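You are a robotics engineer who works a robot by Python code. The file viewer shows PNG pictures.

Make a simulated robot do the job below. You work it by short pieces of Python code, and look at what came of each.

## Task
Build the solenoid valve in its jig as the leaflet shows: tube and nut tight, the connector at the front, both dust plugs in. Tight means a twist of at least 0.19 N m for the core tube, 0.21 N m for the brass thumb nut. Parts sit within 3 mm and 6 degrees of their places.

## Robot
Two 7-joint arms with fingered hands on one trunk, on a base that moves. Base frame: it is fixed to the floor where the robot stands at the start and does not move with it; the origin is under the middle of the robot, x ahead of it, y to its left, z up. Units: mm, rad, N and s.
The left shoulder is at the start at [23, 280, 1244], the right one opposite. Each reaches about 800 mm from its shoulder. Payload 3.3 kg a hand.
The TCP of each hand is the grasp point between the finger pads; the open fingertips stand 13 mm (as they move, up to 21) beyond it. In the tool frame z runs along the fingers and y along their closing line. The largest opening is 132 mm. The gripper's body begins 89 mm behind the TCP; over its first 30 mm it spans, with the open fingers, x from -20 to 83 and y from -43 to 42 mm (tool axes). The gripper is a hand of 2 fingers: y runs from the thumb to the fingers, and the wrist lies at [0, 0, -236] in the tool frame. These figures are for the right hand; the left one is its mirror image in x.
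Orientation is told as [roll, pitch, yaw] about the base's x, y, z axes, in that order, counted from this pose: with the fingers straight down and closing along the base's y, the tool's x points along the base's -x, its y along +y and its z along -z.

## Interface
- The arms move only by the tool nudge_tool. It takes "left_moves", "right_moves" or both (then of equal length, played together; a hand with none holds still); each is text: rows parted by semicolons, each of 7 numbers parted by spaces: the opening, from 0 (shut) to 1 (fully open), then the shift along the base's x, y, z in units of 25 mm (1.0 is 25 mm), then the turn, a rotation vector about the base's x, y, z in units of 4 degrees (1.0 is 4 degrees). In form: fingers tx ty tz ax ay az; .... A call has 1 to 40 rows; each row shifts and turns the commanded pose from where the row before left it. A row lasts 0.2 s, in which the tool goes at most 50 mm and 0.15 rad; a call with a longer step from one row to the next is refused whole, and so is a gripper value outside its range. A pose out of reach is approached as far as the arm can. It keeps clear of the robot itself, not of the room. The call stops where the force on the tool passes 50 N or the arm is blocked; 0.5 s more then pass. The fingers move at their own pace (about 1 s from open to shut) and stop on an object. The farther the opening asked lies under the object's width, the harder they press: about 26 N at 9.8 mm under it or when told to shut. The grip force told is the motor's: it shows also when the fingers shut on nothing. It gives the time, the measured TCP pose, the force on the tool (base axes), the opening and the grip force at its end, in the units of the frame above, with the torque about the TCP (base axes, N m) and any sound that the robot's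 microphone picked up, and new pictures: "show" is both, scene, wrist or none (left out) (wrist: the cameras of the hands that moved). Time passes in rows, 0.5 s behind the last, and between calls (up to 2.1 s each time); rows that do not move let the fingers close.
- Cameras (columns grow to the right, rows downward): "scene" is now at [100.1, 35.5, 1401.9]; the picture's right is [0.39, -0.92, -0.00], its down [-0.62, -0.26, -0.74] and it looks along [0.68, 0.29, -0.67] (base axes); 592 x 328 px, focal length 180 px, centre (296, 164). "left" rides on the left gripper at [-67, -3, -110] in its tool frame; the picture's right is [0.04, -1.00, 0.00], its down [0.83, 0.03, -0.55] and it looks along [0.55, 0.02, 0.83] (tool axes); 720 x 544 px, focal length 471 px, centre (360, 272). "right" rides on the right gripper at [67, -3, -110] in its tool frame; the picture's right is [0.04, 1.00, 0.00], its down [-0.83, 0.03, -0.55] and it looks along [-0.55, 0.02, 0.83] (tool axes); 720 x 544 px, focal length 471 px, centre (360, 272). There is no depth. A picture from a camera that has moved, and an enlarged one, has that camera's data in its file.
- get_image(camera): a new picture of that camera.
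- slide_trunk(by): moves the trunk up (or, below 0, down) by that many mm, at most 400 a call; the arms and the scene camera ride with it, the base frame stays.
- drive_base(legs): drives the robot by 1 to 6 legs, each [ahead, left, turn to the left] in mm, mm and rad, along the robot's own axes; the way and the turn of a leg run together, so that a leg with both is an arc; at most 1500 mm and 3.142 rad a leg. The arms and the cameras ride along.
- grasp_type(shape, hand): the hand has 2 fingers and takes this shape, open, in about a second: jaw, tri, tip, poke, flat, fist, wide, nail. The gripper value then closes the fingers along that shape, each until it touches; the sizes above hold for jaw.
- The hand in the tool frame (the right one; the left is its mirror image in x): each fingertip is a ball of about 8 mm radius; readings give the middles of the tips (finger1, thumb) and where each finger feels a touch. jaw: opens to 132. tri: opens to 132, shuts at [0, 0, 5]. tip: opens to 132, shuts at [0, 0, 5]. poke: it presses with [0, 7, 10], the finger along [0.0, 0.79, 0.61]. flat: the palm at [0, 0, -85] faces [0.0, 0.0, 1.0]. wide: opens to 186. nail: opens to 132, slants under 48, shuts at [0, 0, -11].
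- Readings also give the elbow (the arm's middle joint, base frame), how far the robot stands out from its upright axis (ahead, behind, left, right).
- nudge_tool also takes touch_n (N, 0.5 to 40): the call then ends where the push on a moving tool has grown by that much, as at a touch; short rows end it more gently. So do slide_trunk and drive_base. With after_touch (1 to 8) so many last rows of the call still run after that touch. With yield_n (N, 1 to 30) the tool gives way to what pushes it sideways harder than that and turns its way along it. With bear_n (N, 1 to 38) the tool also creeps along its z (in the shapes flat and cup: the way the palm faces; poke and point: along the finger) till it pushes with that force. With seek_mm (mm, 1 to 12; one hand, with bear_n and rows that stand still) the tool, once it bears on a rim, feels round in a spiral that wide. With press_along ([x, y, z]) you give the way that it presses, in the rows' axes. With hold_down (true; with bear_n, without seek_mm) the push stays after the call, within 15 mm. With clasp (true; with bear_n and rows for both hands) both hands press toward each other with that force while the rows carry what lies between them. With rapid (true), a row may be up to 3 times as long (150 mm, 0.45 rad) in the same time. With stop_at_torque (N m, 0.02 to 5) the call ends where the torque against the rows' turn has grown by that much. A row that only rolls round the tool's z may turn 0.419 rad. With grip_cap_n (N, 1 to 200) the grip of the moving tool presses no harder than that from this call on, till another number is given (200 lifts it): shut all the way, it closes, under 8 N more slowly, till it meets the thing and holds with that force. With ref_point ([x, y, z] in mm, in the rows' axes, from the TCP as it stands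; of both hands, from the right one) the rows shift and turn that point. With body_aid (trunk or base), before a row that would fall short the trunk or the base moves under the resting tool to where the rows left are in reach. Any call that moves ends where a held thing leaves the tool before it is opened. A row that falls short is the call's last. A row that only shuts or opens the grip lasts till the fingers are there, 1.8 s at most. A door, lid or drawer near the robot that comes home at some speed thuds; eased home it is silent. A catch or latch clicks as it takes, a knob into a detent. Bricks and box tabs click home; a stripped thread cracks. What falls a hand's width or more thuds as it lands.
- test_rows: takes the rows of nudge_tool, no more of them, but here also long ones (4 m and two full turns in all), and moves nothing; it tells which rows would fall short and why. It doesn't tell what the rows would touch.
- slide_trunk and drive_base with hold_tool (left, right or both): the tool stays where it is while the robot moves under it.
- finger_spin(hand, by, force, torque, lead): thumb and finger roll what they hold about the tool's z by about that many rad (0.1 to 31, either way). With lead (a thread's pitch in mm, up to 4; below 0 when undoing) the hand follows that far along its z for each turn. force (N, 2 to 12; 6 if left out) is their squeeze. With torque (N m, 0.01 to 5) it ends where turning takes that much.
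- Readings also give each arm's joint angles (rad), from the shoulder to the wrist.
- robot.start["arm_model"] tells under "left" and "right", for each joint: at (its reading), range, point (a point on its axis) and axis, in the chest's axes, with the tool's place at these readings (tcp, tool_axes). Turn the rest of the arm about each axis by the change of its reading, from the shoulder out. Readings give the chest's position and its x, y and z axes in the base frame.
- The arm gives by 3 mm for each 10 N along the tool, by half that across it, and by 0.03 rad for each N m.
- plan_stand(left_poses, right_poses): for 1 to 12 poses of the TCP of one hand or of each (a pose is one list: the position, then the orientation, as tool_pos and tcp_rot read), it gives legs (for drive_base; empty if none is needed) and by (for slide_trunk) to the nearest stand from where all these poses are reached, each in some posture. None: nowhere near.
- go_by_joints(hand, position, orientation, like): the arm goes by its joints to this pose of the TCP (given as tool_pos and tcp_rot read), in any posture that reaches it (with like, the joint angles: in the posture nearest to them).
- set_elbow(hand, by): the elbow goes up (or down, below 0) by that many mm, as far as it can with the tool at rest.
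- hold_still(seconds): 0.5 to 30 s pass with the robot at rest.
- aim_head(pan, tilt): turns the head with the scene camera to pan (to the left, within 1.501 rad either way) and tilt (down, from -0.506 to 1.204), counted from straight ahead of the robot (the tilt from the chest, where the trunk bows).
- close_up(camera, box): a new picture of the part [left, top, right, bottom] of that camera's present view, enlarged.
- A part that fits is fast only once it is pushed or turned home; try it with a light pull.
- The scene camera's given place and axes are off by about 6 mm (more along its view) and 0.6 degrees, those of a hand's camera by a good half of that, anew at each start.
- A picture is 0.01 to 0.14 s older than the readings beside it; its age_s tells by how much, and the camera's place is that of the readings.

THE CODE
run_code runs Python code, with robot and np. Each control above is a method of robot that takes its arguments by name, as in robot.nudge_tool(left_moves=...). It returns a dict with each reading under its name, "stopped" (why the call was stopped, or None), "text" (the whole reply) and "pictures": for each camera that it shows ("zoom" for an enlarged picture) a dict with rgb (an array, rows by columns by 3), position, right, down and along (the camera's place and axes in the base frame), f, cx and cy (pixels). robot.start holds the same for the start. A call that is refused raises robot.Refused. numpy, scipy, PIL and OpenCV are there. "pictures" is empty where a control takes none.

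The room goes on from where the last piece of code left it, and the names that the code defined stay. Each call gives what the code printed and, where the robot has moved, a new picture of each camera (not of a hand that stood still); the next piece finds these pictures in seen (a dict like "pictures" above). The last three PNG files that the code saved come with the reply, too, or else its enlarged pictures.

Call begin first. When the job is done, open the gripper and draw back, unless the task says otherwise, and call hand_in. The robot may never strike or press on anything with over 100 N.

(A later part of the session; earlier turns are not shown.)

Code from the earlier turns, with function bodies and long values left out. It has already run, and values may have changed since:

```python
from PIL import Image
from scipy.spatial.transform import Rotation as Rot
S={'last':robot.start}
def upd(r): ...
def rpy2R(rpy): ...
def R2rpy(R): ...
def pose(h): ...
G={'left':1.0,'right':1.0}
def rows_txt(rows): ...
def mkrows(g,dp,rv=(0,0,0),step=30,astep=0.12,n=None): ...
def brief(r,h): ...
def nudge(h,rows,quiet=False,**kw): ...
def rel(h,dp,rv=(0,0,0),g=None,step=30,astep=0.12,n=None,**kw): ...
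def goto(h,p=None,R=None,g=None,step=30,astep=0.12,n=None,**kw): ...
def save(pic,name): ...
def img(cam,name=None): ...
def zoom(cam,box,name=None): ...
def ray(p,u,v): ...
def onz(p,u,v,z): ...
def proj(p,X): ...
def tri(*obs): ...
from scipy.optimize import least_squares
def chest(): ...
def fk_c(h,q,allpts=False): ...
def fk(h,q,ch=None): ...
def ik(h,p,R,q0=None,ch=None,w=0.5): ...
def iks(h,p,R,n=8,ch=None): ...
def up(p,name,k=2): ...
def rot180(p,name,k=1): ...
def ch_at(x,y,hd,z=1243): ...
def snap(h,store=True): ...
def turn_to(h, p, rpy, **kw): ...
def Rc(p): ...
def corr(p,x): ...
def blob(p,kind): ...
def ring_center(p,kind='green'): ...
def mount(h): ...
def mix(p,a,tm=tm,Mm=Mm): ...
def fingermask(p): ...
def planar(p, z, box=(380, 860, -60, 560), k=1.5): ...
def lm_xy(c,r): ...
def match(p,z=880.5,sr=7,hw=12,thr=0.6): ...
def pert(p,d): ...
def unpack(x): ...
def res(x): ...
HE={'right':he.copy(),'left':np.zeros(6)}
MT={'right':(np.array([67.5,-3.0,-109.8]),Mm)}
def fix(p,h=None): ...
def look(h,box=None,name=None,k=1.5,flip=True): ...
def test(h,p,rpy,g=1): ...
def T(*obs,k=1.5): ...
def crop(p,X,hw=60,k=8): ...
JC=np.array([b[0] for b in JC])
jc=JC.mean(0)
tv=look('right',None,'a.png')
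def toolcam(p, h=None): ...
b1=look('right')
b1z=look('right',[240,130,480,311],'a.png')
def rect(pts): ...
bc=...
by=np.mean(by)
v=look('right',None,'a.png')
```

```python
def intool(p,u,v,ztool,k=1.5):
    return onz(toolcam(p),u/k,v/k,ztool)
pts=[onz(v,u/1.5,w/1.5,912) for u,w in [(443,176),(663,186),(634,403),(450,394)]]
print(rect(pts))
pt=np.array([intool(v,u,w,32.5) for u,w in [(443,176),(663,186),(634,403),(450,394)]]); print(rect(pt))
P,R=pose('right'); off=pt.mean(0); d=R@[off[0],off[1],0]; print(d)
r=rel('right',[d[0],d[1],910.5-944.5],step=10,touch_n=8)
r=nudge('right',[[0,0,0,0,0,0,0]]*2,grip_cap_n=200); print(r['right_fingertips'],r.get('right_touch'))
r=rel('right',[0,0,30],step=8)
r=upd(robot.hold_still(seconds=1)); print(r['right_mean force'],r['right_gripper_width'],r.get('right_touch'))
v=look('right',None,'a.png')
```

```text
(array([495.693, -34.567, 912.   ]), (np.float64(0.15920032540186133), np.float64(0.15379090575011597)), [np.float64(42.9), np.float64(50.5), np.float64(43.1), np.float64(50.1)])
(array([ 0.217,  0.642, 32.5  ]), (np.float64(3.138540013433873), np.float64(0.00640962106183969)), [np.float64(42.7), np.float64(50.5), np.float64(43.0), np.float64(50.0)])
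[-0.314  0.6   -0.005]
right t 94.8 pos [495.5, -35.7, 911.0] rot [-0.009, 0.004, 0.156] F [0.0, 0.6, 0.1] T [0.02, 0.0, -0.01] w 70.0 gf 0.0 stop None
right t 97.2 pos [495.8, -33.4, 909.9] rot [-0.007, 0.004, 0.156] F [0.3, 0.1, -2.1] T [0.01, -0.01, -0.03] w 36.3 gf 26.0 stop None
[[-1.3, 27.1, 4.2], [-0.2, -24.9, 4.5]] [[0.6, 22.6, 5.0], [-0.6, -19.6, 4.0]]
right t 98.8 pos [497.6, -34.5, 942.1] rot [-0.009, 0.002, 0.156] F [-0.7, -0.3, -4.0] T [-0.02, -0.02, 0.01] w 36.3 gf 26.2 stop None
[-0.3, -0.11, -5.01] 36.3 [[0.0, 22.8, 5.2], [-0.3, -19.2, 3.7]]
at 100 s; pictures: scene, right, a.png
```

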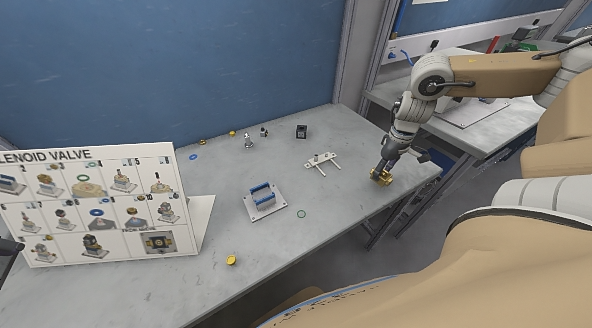

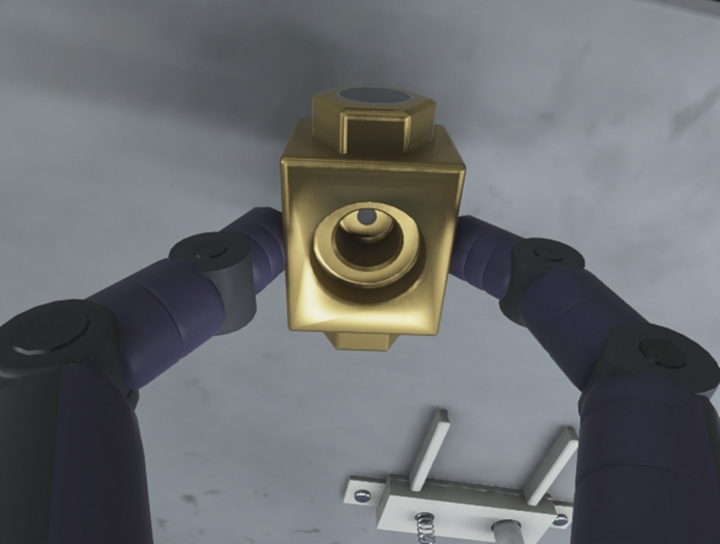

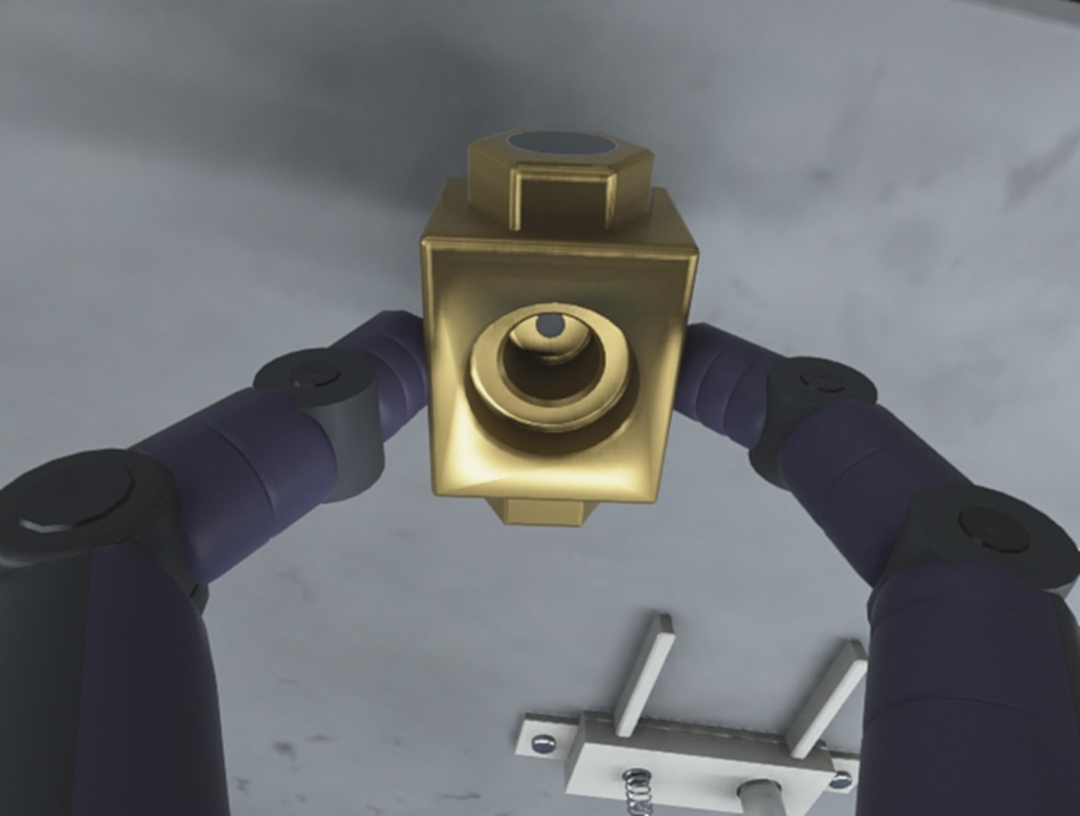

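```python
def pnp(cam,model,uvs,x0,k=1.5,fixtilt=False):
    model=np.array(model,float); uvs=np.array(uvs,float)/k
    def f(x):
        R=Rot.from_rotvec(x[3:]).as_matrix()
        e=np.concatenate([proj(cam,R@m+x[:3])-uv for m,uv in zip(model,uvs)])
        return np.r_[e,x[3:5]*1000] if fixtilt else e
    s=least_squares(f,x0,x_scale=[1,1,1,.01,.01,.01]); return s.x,np.abs(s.fun).max()
bm=[[25,-21,0],[25,21,0],[-25,21,0],[-25,-21,0]]
print(pnp(toolcam(v),bm,[(420,235),(700,247),(657,503),(432,496)],np.zeros(6)))
r=rel('right',[0,0,70],step=12)
r=goto('right',[600,200,1010],rpy2R([0,0,0.9]),step=15,astep=0.06)
r=goto('right',[623.4,336.8,1000],rpy2R([0,0,1.581]),step=12,astep=0.06)
v=look('right',None,'a.png')
```

```text
(array([ 1.881,  1.116, -4.694,  0.005, -0.02 , -0.   ]), np.float64(0.4280219763291484))
right t 101.4 pos [496.2, -37.0, 1011.5] rot [-0.007, 0.002, 0.156] F [-0.7, 0.0, -5.4] T [0.01, 0.03, -0.01] w 36.3 gf 25.9 stop None
right t 106.0 pos [599.9, 203.9, 1009.6] rot [0.003, -0.006, 0.9] F [-0.4, 0.3, -4.8] T [0.01, 0.02, 0.0] w 36.3 gf 26.2 stop None
right t 109.6 pos [625.5, 335.4, 1001.2] rot [0.001, 0.0, 1.575] F [1.0, -0.6, -5.5] T [0.01, -0.01, 0.01] w 36.3 gf 26.9 stop None
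at 110 s; pictures: scene, right, a.png
```

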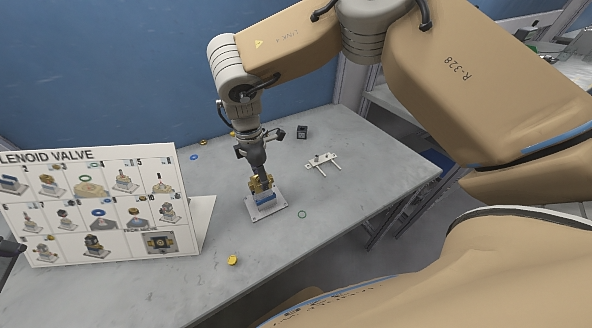

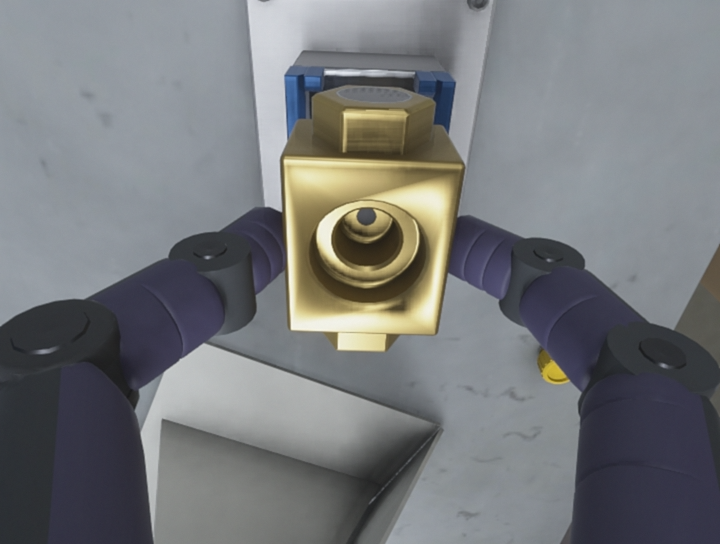

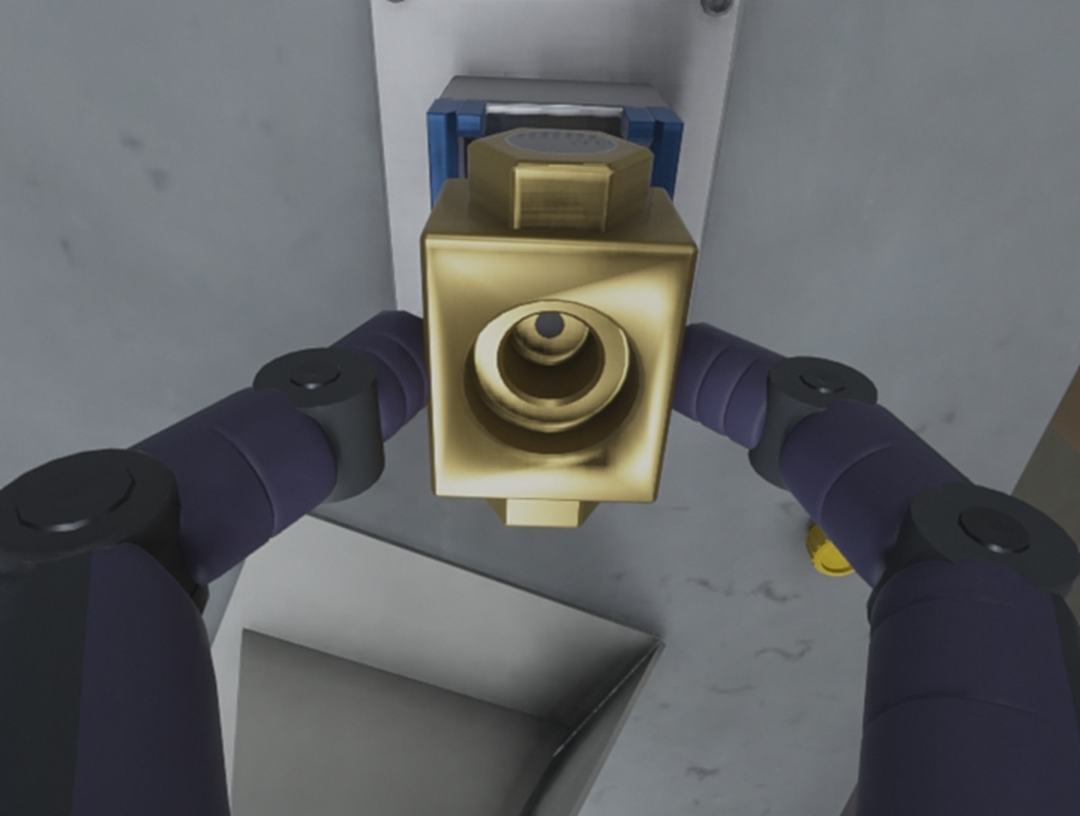

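```python
a=np.array([onz(v,428/1.5,113/1.5,940.5),onz(v,683/1.5,123/1.5,940.5)]); print(a, JC[[3,0]])
err=(a-JC[[3,0]]).mean(0); print(err)
P,R=pose('right')
b=np.array([onz(v,u/1.5,w/1.5,P[2]+2.5) for u,w in [(420,235),(700,247),(657,503),(432,496)]]); print(rect(b))
d=jc+err-b.mean(0); print(d)
r=rel('right',[d[0],d[1],-24],[0,0,0.004],step=8)
v=look('right',[250,60,490,241],'a.png')
```

```text
[[652.495 304.915 940.5  ]
 [595.649 304.241 940.5  ]] [[652.144 305.576 940.488]
 [595.226 305.142 940.257]]
[ 0.387 -0.781  0.128]
(array([ 623.954,  335.477, 1003.7  ]), (np.float64(1.5766096750069332), np.float64(1.577891761536774)), [np.float64(42.7), np.float64(51.6), np.float64(43.4), np.float64(51.8)])
[ -0.19    0.551 -63.079]
right t 110.7 pos [624.7, 336.3, 976.5] rot [0.004, 0.003, 1.585] F [-1.3, -0.6, -5.0] T [-0.01, -0.03, -0.02] w 36.3 gf 25.2 stop None
at 111 s; pictures: scene, right, a.png
```

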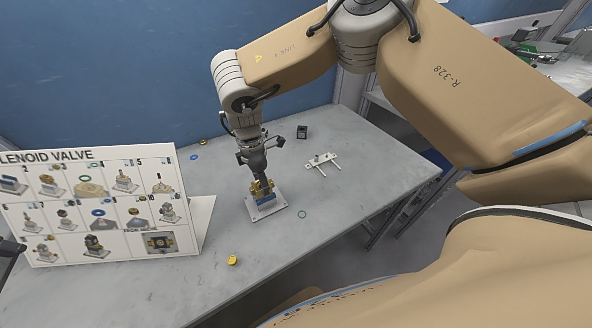

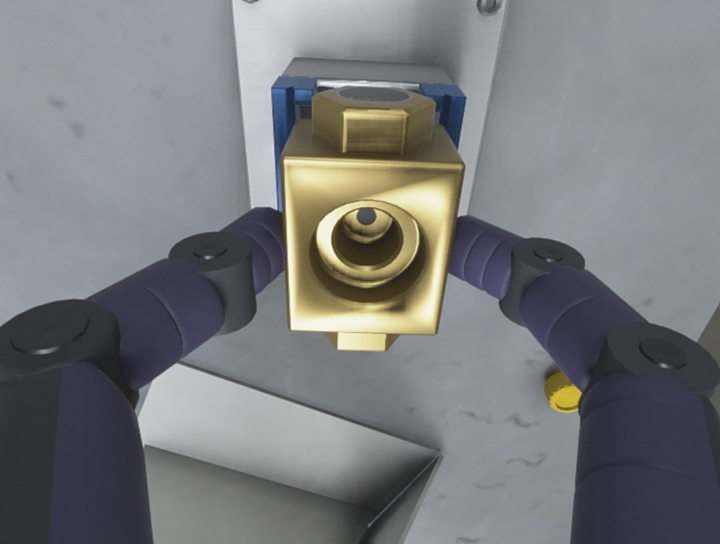

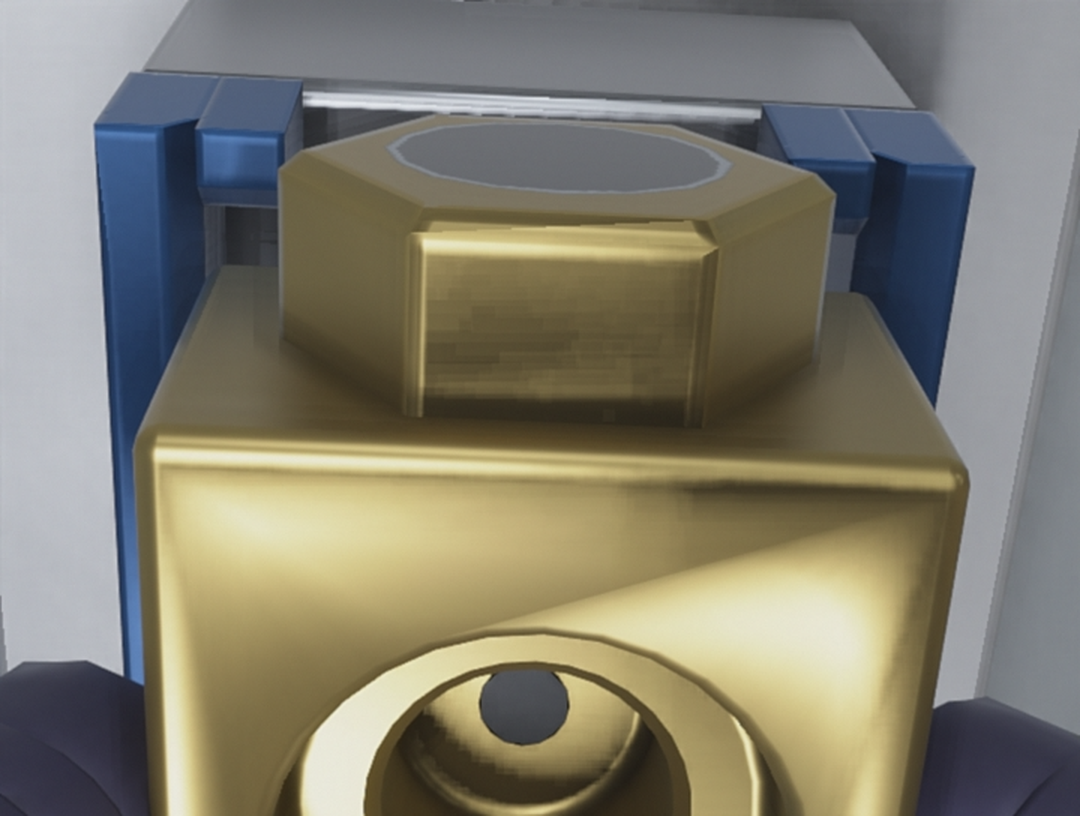

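```python
r=rel('right',[0,0,-26],step=1.5,touch_n=7)
r=upd(robot.hold_still(seconds=0.5)); brief(r,'right'); print(r['right_mean force'],r.get('right_touch'))
v=look('right',[250,60,490,241],'a.png')
```

```text
right t 115.0 pos [625.0, 336.3, 954.5] rot [0.002, 0.003, 1.585] F [0.9, 0.0, -4.4] T [0.02, -0.01, -0.02] w 35.9 gf 25.4 stop stopped in row 18 (right hand): the force on the tool changed by as much as was asked; the commanded pose now lies on the row's line, as far along as the tool got
right t 115.5 pos [625.0, 336.3, 954.5] rot [0.002, 0.003, 1.585] F [0.0, 0.2, -3.9] T [0.0, -0.01, 0.01] w 35.9 gf 26.6 stop None
[0.17, 0.64, -3.62] [[0.5, 22.1, 4.6], [-0.4, -20.4, 3.8]]
at 116 s; pictures: scene, right, a.png
```

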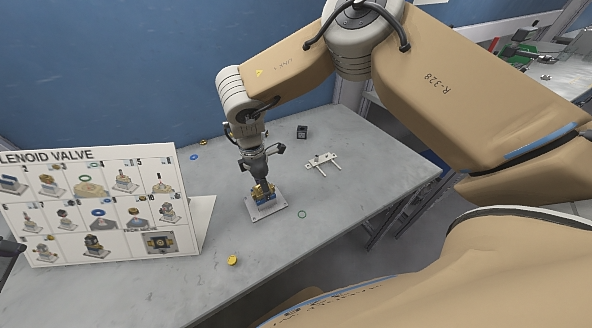

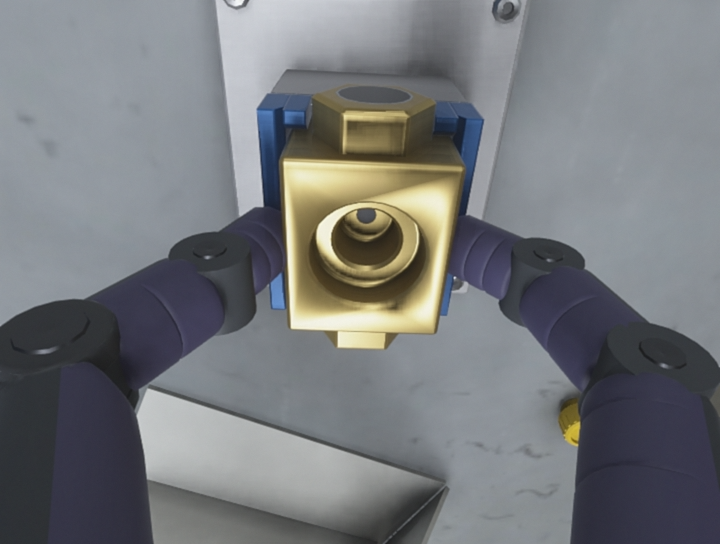

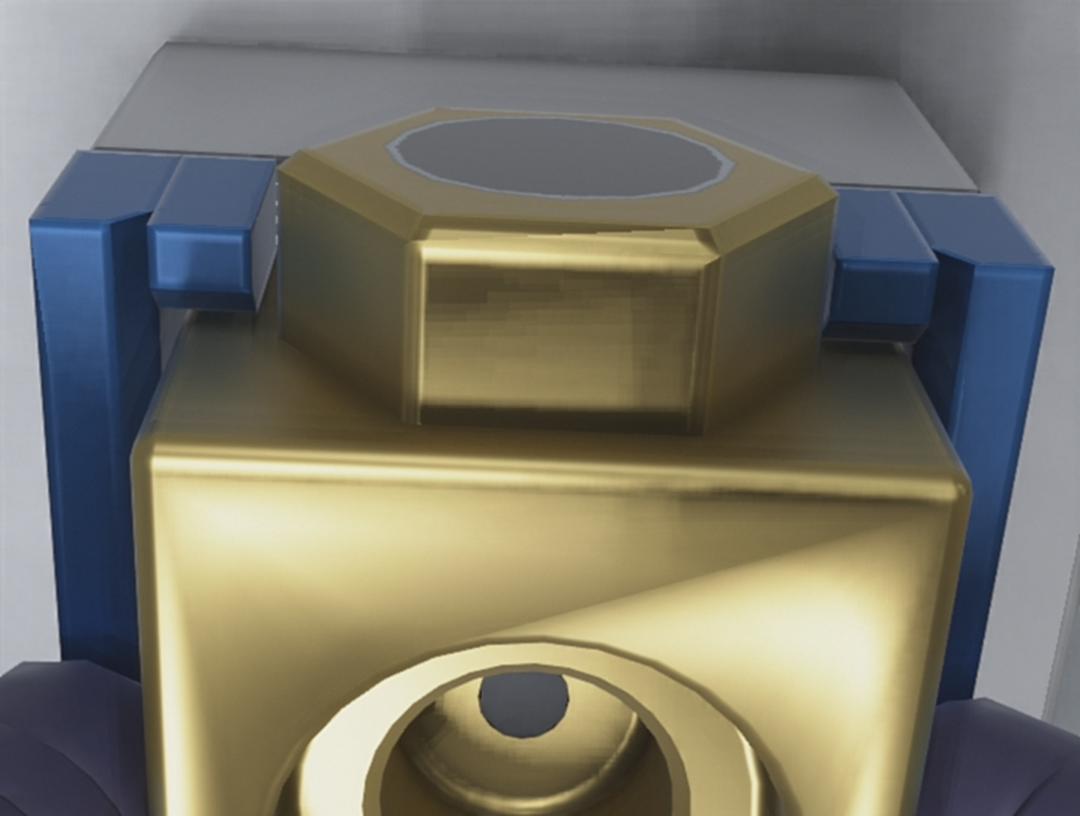

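```python
r=rel('right',[0,0,-0.7])
r=nudge('right',[[60/132,0,0,0,0,0,0]]*2)
r=rel('right',[0,0,50],step=12)
r=rel('right',[0,-15,10],[0.15,0,0],g=80/132)
k1=look('right'); c=proj(k1,[623.4,336.8,956]); k1z=look('right',[c[0]-130,c[1]-98,c[0]+130,c[1]+98],'a.png')
r=goto('right',[600,337,1015],rpy2R([0,0.1,0]))
k2=look('right'); c=proj(k2,[623.4,336.8,956]); k2z=look('right',[c[0]-130,c[1]-98,c[0]+130,c[1]+98],'b.png')
```

```text
right t 115.9 pos [625.1, 336.2, 954.4] rot [0.002, 0.003, 1.585] F [-1.3, 1.0, -2.6] T [-0.03, 0.01, 0.02] w 35.9 gf 26.1 stop None
right t 117.1 pos [624.2, 335.3, 955.2] rot [0.002, 0.003, 1.585] F [-0.6, 0.1, 0.2] T [-0.01, 0.03, -0.02] w 60.7 gf 0.0 stop None
right t 118.5 pos [622.8, 335.1, 1004.5] rot [0.002, 0.001, 1.585] F [0.3, 0.3, 0.2] T [0.0, -0.02, 0.03] w 60.7 gf 0.0 stop None
right t 119.4 pos [626.1, 319.8, 1013.5] rot [-0.007, -0.145, 1.586] F [0.2, 0.5, 0.2] T [0.02, -0.01, -0.01] w 79.1 gf 0.1 stop None
right t 122.6 pos [598.9, 336.7, 1016.0] rot [0.004, 0.102, -0.004] F [0.1, 0.3, -0.1] T [-0.04, 0.0, -0.02] w 79.1 gf 0.0 stop None
at 123 s; pictures: scene, right, a.png, b.png
```

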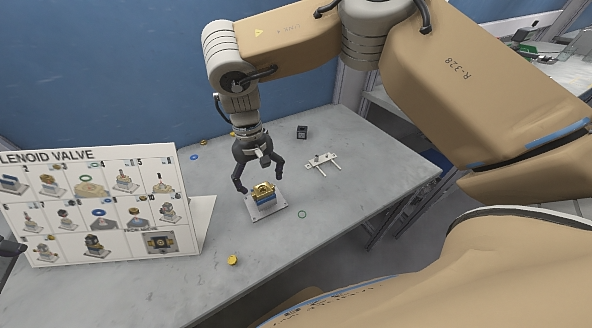

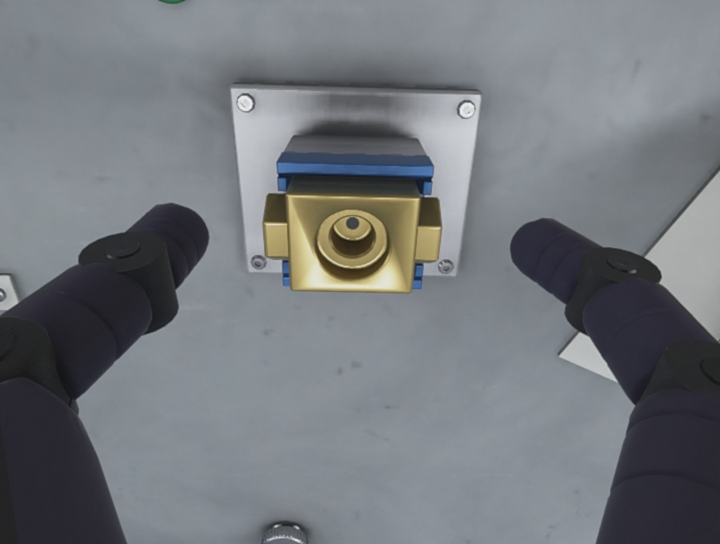

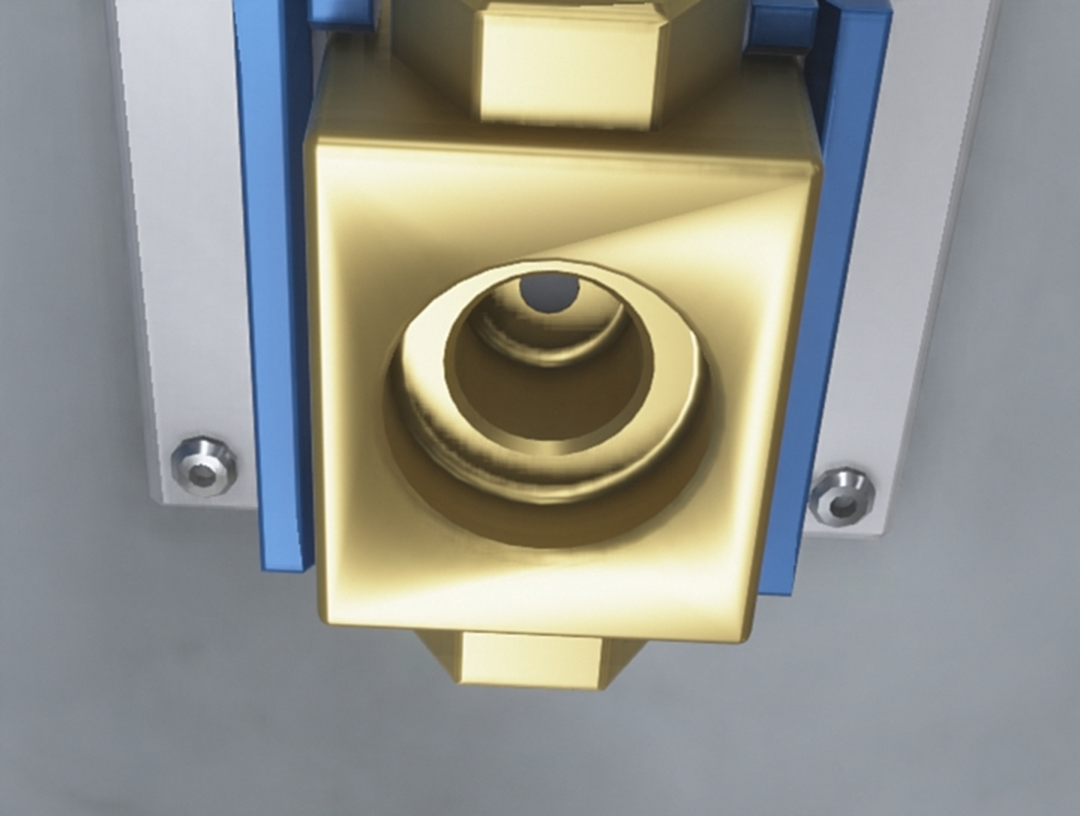

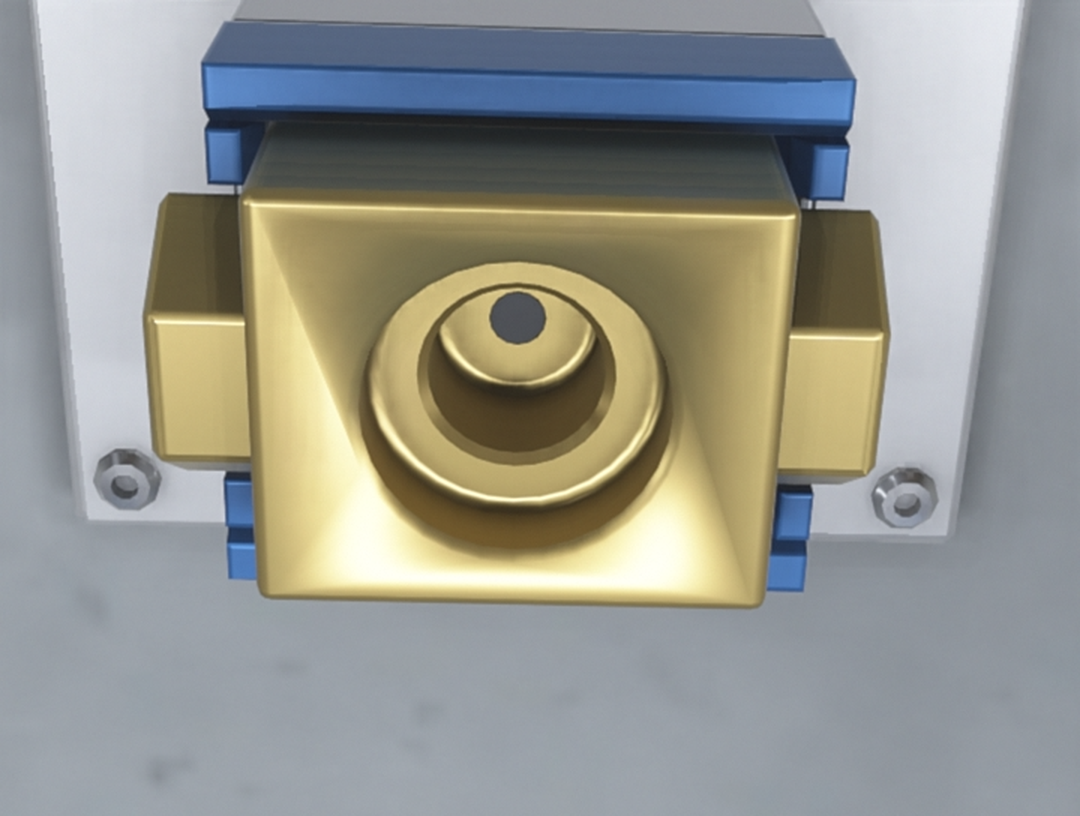

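```python
BC=[T((k1z,*a),(k2z,*b)) for a,b in [((824,160),(243,193)),((748,646),(801,203)),((318,625),(764,609)),((304,133),(259,597))]]
for b in BC: print(b)
BC=np.array([b[0] for b in BC]); print(rect(BC))
print('orifice',T((k1z,549,285),(k2z,517,317)))
print('ledge hole',T((k1z,549,362),(k2z,517,374)))
X=T((k1z,549,362),(k2z,517,374))[0]
print([onz(k2z,u/1.5,374/1.5,X[2]) for u in (370,417,429,605,617,664)])
r=goto('right',[520,252,1000],rpy2R([0,0,0]))
r=upd(robot.grasp_type(shape='nail',hand='right')); print(r['right_fingertips'],r['right_gripper_width'])
for w in [60,48,40,34,28,20,12]:
    r=nudge('right',[[w/132,0,0,0,0,0,0]]*2,quiet=True); print(w,r['right_gripper_width'],r['right_fingertips'],r['right_gripper_force'])
r=nudge('right',[[38/132,0,0,0,0,0,0]]*2)
v=look('right',None,'a.png')
c=proj(img('scene'),pose('right')[0]); up(zoom('scene',[c[0]-50,c[1]-35,c[0]+50,c[1]+20]),'b.png')
```

```text
(array([602.04 , 309.647, 959.399]), [0.23, 0.23])
(array([601.29 , 359.57 , 959.414]), [0.46, 0.46])
(array([643.33 , 360.017, 959.282]), [0.36, 0.36])
(array([643.784, 309.926, 959.316]), [0.4, 0.4])
(array([622.611, 334.79 , 959.353]), (np.float64(0.008660887611991701), np.float64(0.012045315030873485)), [np.float64(49.9), np.float64(42.0), np.float64(50.1), np.float64(41.7)])
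orifice (array([622.525, 334.626, 935.96 ]), [0.45, 0.45])
ledge hole (array([622.561, 334.679, 950.578]), [0.32, 0.32])
[array([622.819, 320.078, 950.578]), array([622.647, 324.685, 950.578]), array([622.603, 325.861, 950.578]), array([621.96 , 343.124, 950.578]), array([621.917, 344.301, 950.578]), array([621.745, 348.915, 950.578])]
right t 123.9 pos [521.1, 253.2, 999.4] rot [0.002, -0.001, 0.004] F [0.0, 0.0, -0.4] T [0.01, 0.03, 0.01] w 79.2 gf 0.1 stop None
[[-0.1, 72.1, 5.8], [-0.4, -74.3, 5.7]] 128.3
60 60.0 [[-0.3, 38.2, -3.1], [0.6, -39.4, -3.1]] 0.0
48 48.2 [[-0.7, 31.8, -10.5], [-0.1, -32.5, -10.1]] 0.1
40 37.4 [[0.6, 26.9, -10.9], [-0.3, -28.0, -12.0]] 0.2
34 33.2 [[0.3, 25.3, -11.4], [0.4, -25.3, -11.1]] 0.1
28 25.9 [[0.1, 20.4, -10.8], [-0.2, -21.9, -11.5]] 0.1
20 19.6 [[-0.2, 16.4, -12.3], [-0.3, -19.4, -11.2]] 0.1
12 10.5 [[-0.3, 12.5, -11.8], [-0.1, -14.1, -12.3]] 0.1
right t 134.3 pos [520.9, 253.3, 999.5] rot [0.002, 0.0, 0.004] F [-0.6, 0.1, -0.7] T [0.0, 0.02, 0.04] w 36.8 gf 0.1 stop None
at 134 s; pictures: scene, right, a.png, b.png
```

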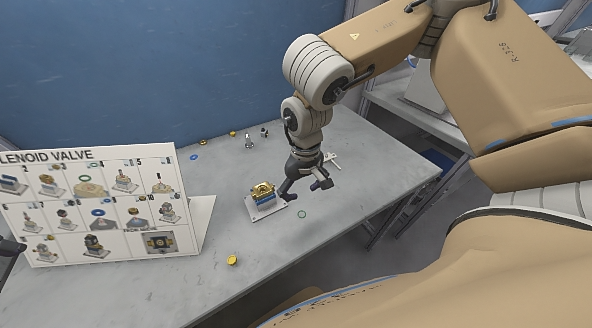

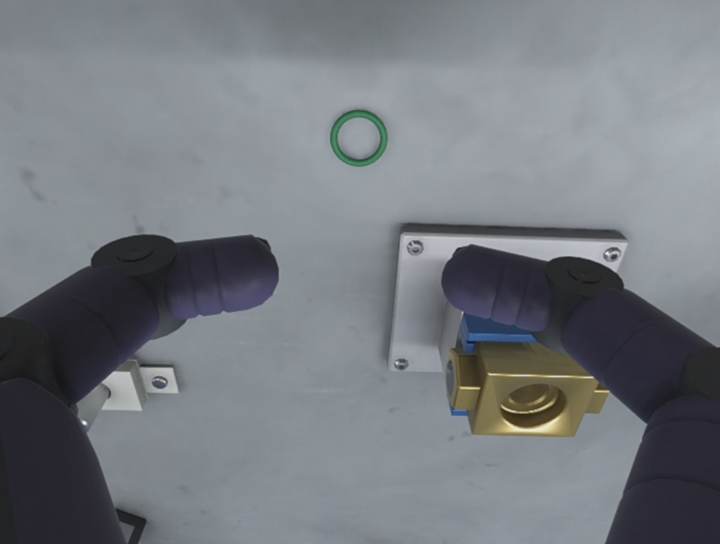

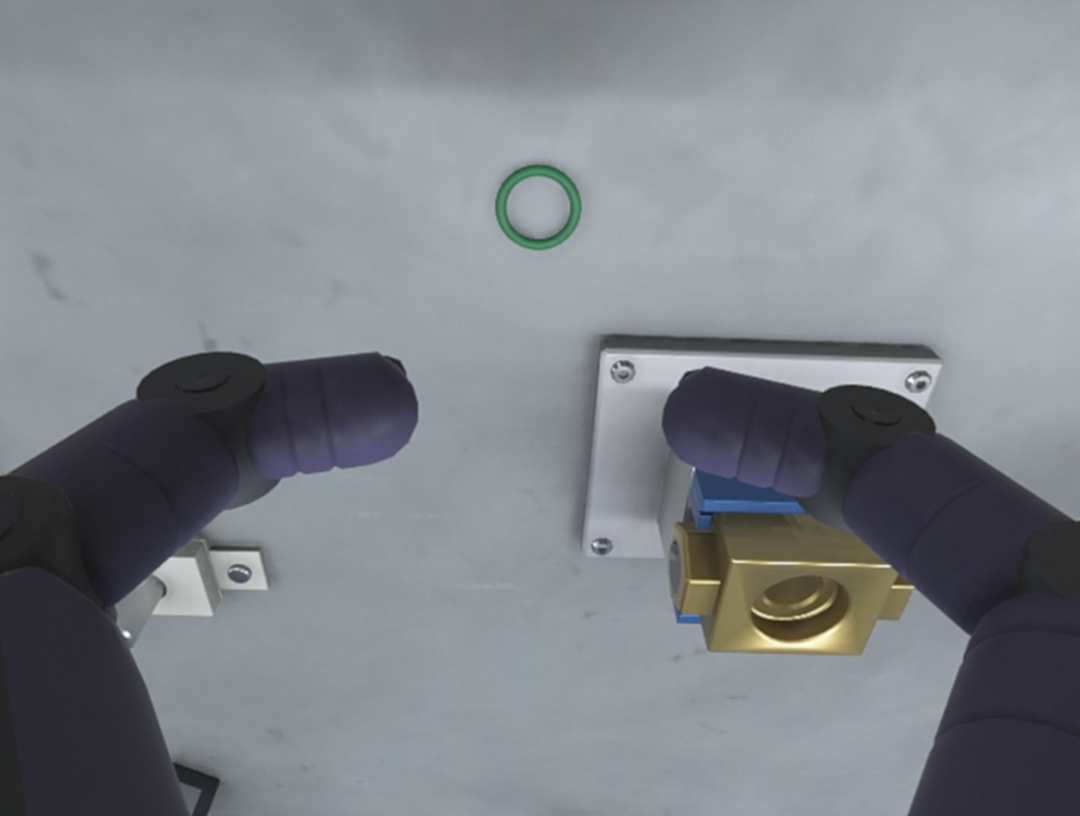

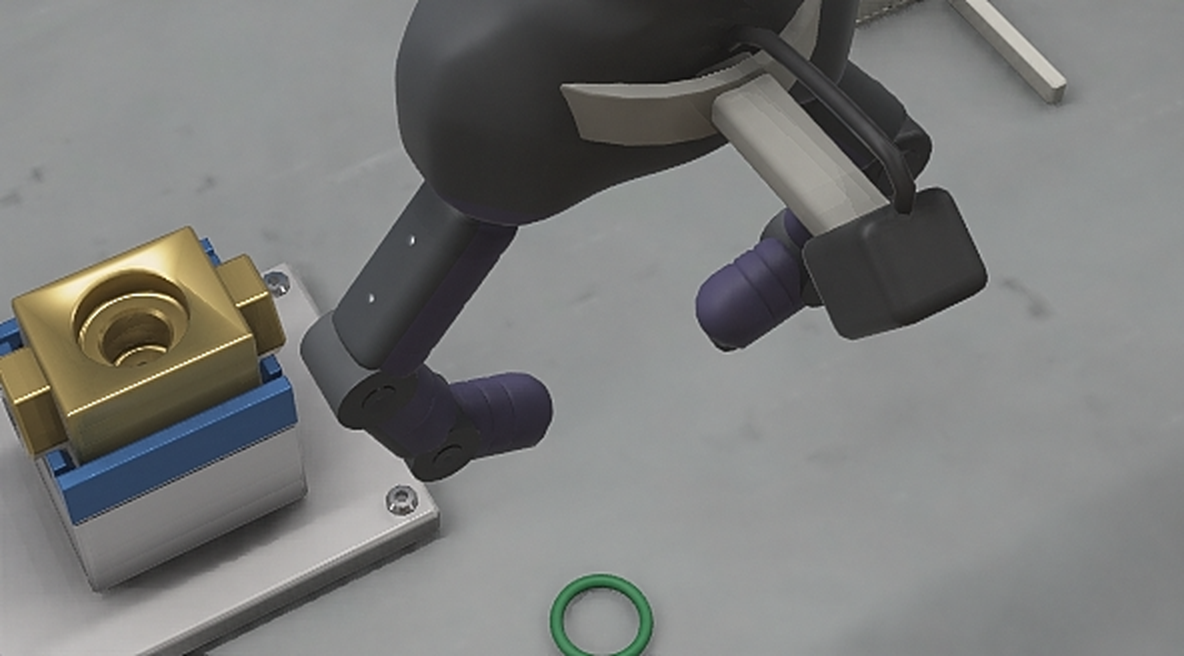

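```python
r=goto('right',[560,170,1000],rpy2R([0,0,0]))
P,R=pose('left')
rows=mkrows(0.8,np.array([470,560,1100])-P,Rot.from_matrix(rpy2R([0,0.5,2.5])@R.T).as_rotvec())
rows+=mkrows(0.8,np.array([500,450,1000])-np.array([470,560,1100]),Rot.from_matrix(rpy2R([0,0.85,2.39])@rpy2R([0,0.5,2.5]).T).as_rotvec())
print(robot.test_rows(left_moves=rows_txt(rows))['text'])
print(iks('left',[500,450,1000],rpy2R([0,0.85,2.39])))
print(iks('left',[520,440,980],rpy2R([0,0.7,2.39])))
```

```text
right t 135.6 pos [557.8, 168.9, 999.5] rot [0.001, -0.002, -0.003] F [0.0, 0.2, -0.3] T [0.01, -0.01, 0.02] w 36.8 gf 0.1 stop None
left hand would fall short: row 5, 6, 7, 8, 9, 10, 11, 12, 13 (row 5: joint 1, 4 at its end (1 is at the shoulder); short by 10.0 mm and 0.035 rad; the last pose is in reach with the trunk moved by 100.0 mm; with body_aid the robot looks for a place from which the rows are in reach)
left fingertips at the last pose, as now bent (base frame): [[453.0, 395.0, 996.0], [555.0, 504.0, 996.0]]
[]
[(array([ 1.898,  0.038, -1.96 ,  2.373, -1.036, -0.738,  1.492]), 0.002541667040241758, 0.13998857325299952)]
at 136 s; pictures: scene, right
```

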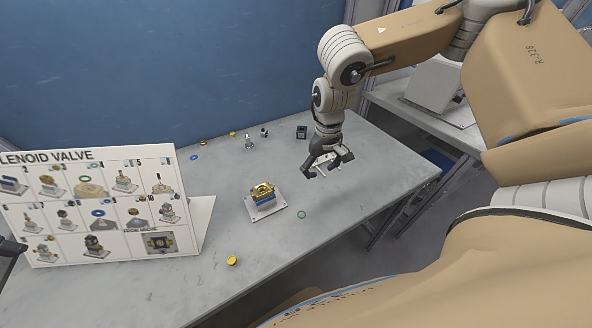

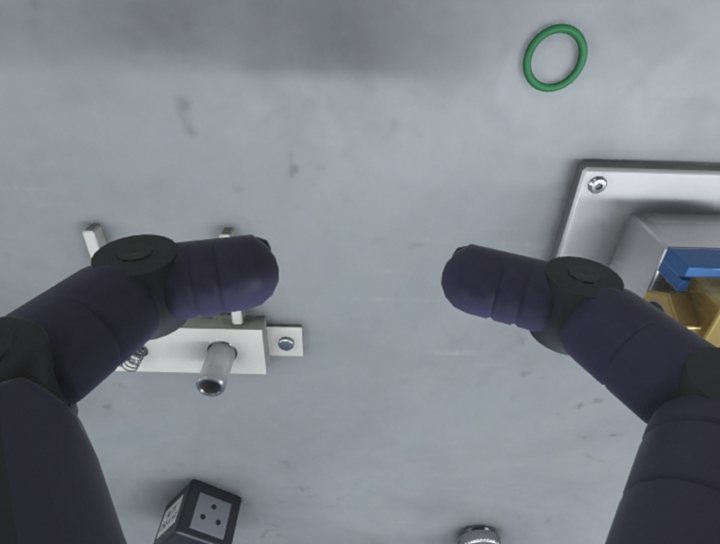

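```python
def path(h,wps,g,step=25,astep=0.1):
    P,R=pose(h); rows=[]
    for p,rpy in wps:
        R2=rpy2R(rpy) if len(np.shape(rpy))==1 else rpy; p=np.array(p,float)
        rows+=mkrows(g,p-P,Rot.from_matrix(R2@R.T).as_rotvec(),step,astep); P,R=p,R2
    return rows
def go(h,wps,g=None,step=25,astep=0.1,force=False,**kw):
    if g is None: g=G[h]
    rows=path(h,wps,g,step,astep)
    chunks=[rows[i:i+40] for i in range(0,len(rows),40)]
    for c in chunks:
        t=robot.test_rows(**{h+'_moves':rows_txt(c)})['text']
        if 'every row is in reach' not in t and not force:
            print('NOT MOVED:',t); return None
        r=nudge(h,c,**kw)
        if r['stopped']: return r
    return r
r=go('left',[([520,560,1090],[0,0.15,2.7]),([515,440,990],[0,0.52,2.39])],g=0.8)
if r: lv=look('left',None,'a.png')
```

```text
left t 139.7 pos [515.5, 441.5, 990.5] rot [0.0, 0.525, 2.389] F [-0.4, -0.1, 0.0] T [-0.02, -0.01, 0.01] w 104.8 gf 0.1 stop None
at 140 s; pictures: scene, left, a.png
```

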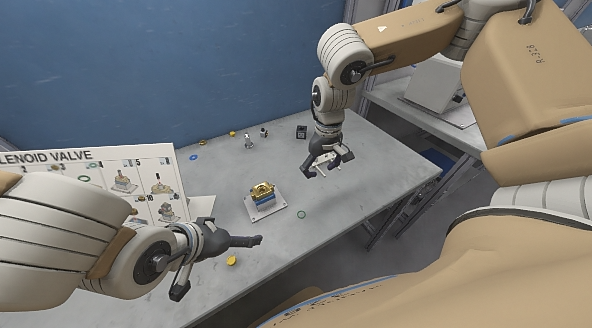

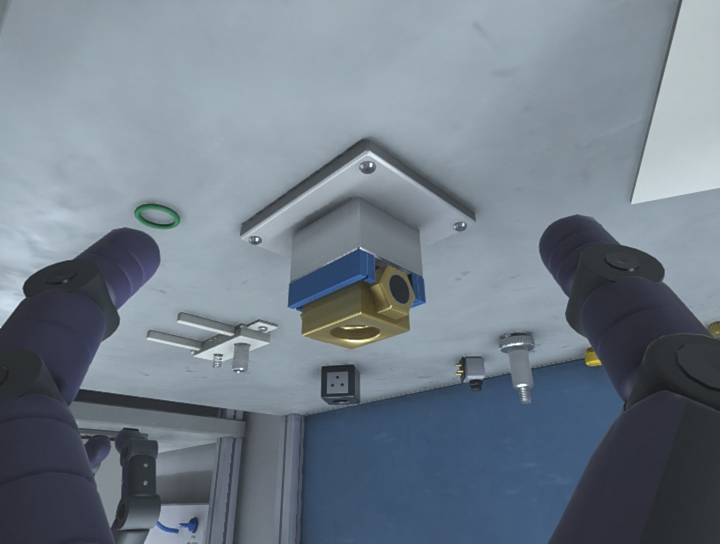

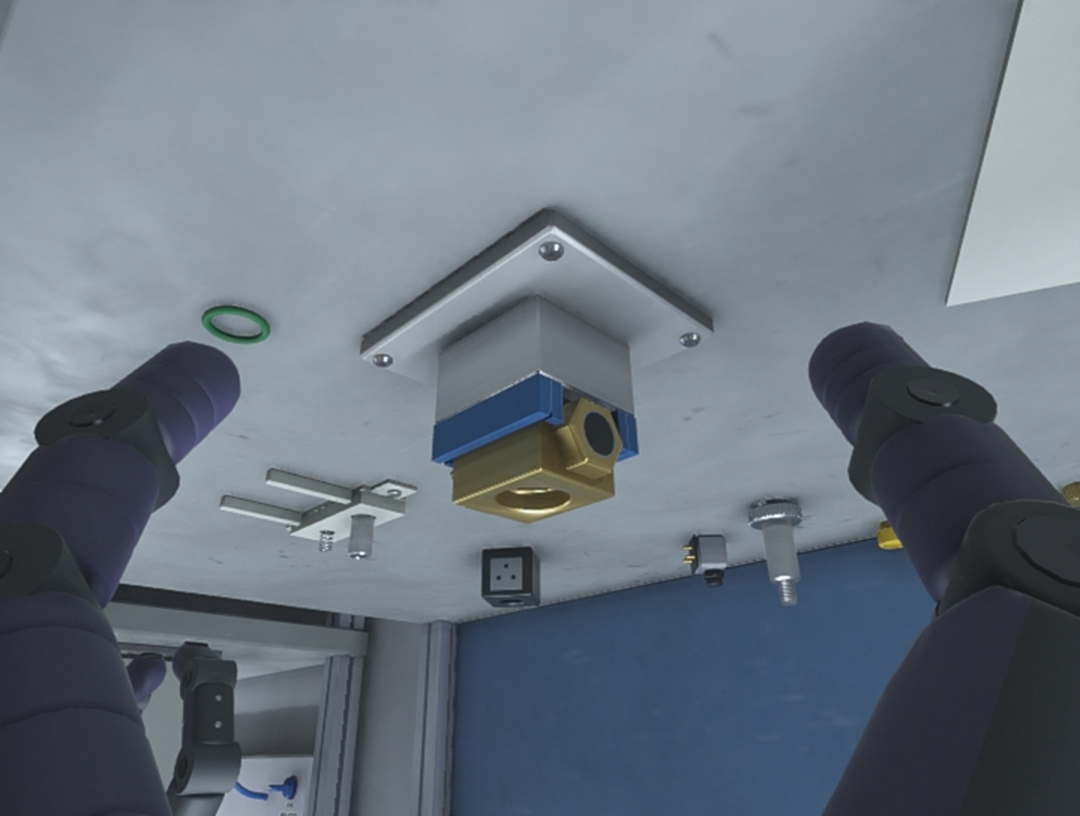

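```python
def lookL(X,hw=60,name='b.png',k=1.5):
    p=img('left'); c=proj(p,X); q=look('left',[c[0]-hw,c[1]-hw*0.755,c[0]+hw,c[1]+hw*0.755])
    # shown upright: the picture is turned by 180 degrees, with its axes
    return flipsave(q,name,k)
def flipsave(q,name,k=1.5):
    q=dict(q); H,W=q['rgb'].shape[:2]; q['rgb']=q['rgb'][::-1,::-1].copy(); q['right']=-np.array(q['right']); q['down']=-np.array(q['down']); q['cx']=W-q['cx']; q['cy']=H-q['cy']
    if name: Image.fromarray(q['rgb']).resize((int(W*k),int(H*k)),Image.LANCZOS).save(name)
    return q
r=goto('right',[528.2,252.3,930],rpy2R([0,0,0]))
v=look('right'); uv=ring_center(v)[0]; O1=onz(v,*uv,881.8); print(O1)
if np.linalg.norm(O1[:2]-[528.2,252.3])<5:
    r=goto('right',[O1[0],O1[1],886],rpy2R([0,0,0]),step=12,touch_n=4)
v=look('right',[240,160,480,341],'a.png'); uv=ring_center(v)[0]; P,R=pose('right'); print(intool(v,*uv,P[2]-881.8,k=1), r['right_fingertips'])
lv=lookL([528,252,890],70)
```

```text
right t 141.5 pos [529.3, 253.3, 930.8] rot [-0.001, 0.001, -0.003] F [0.0, 0.1, -0.4] T [0.01, 0.0, 0.0] w 36.8 gf 0.0 stop None
[527.537 252.704 881.8  ]
right t 143.7 pos [527.9, 252.1, 886.1] rot [-0.002, 0.001, 0.005] F [-0.6, -0.3, 0.1] T [0.01, -0.03, 0.02] w 36.8 gf 0.1 stop None
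[ 0.728 -0.989  4.3  ] [[-0.1, 27.0, -10.8], [-0.9, -27.9, -10.6]]
at 144 s; pictures: scene, right, a.png, b.png
```

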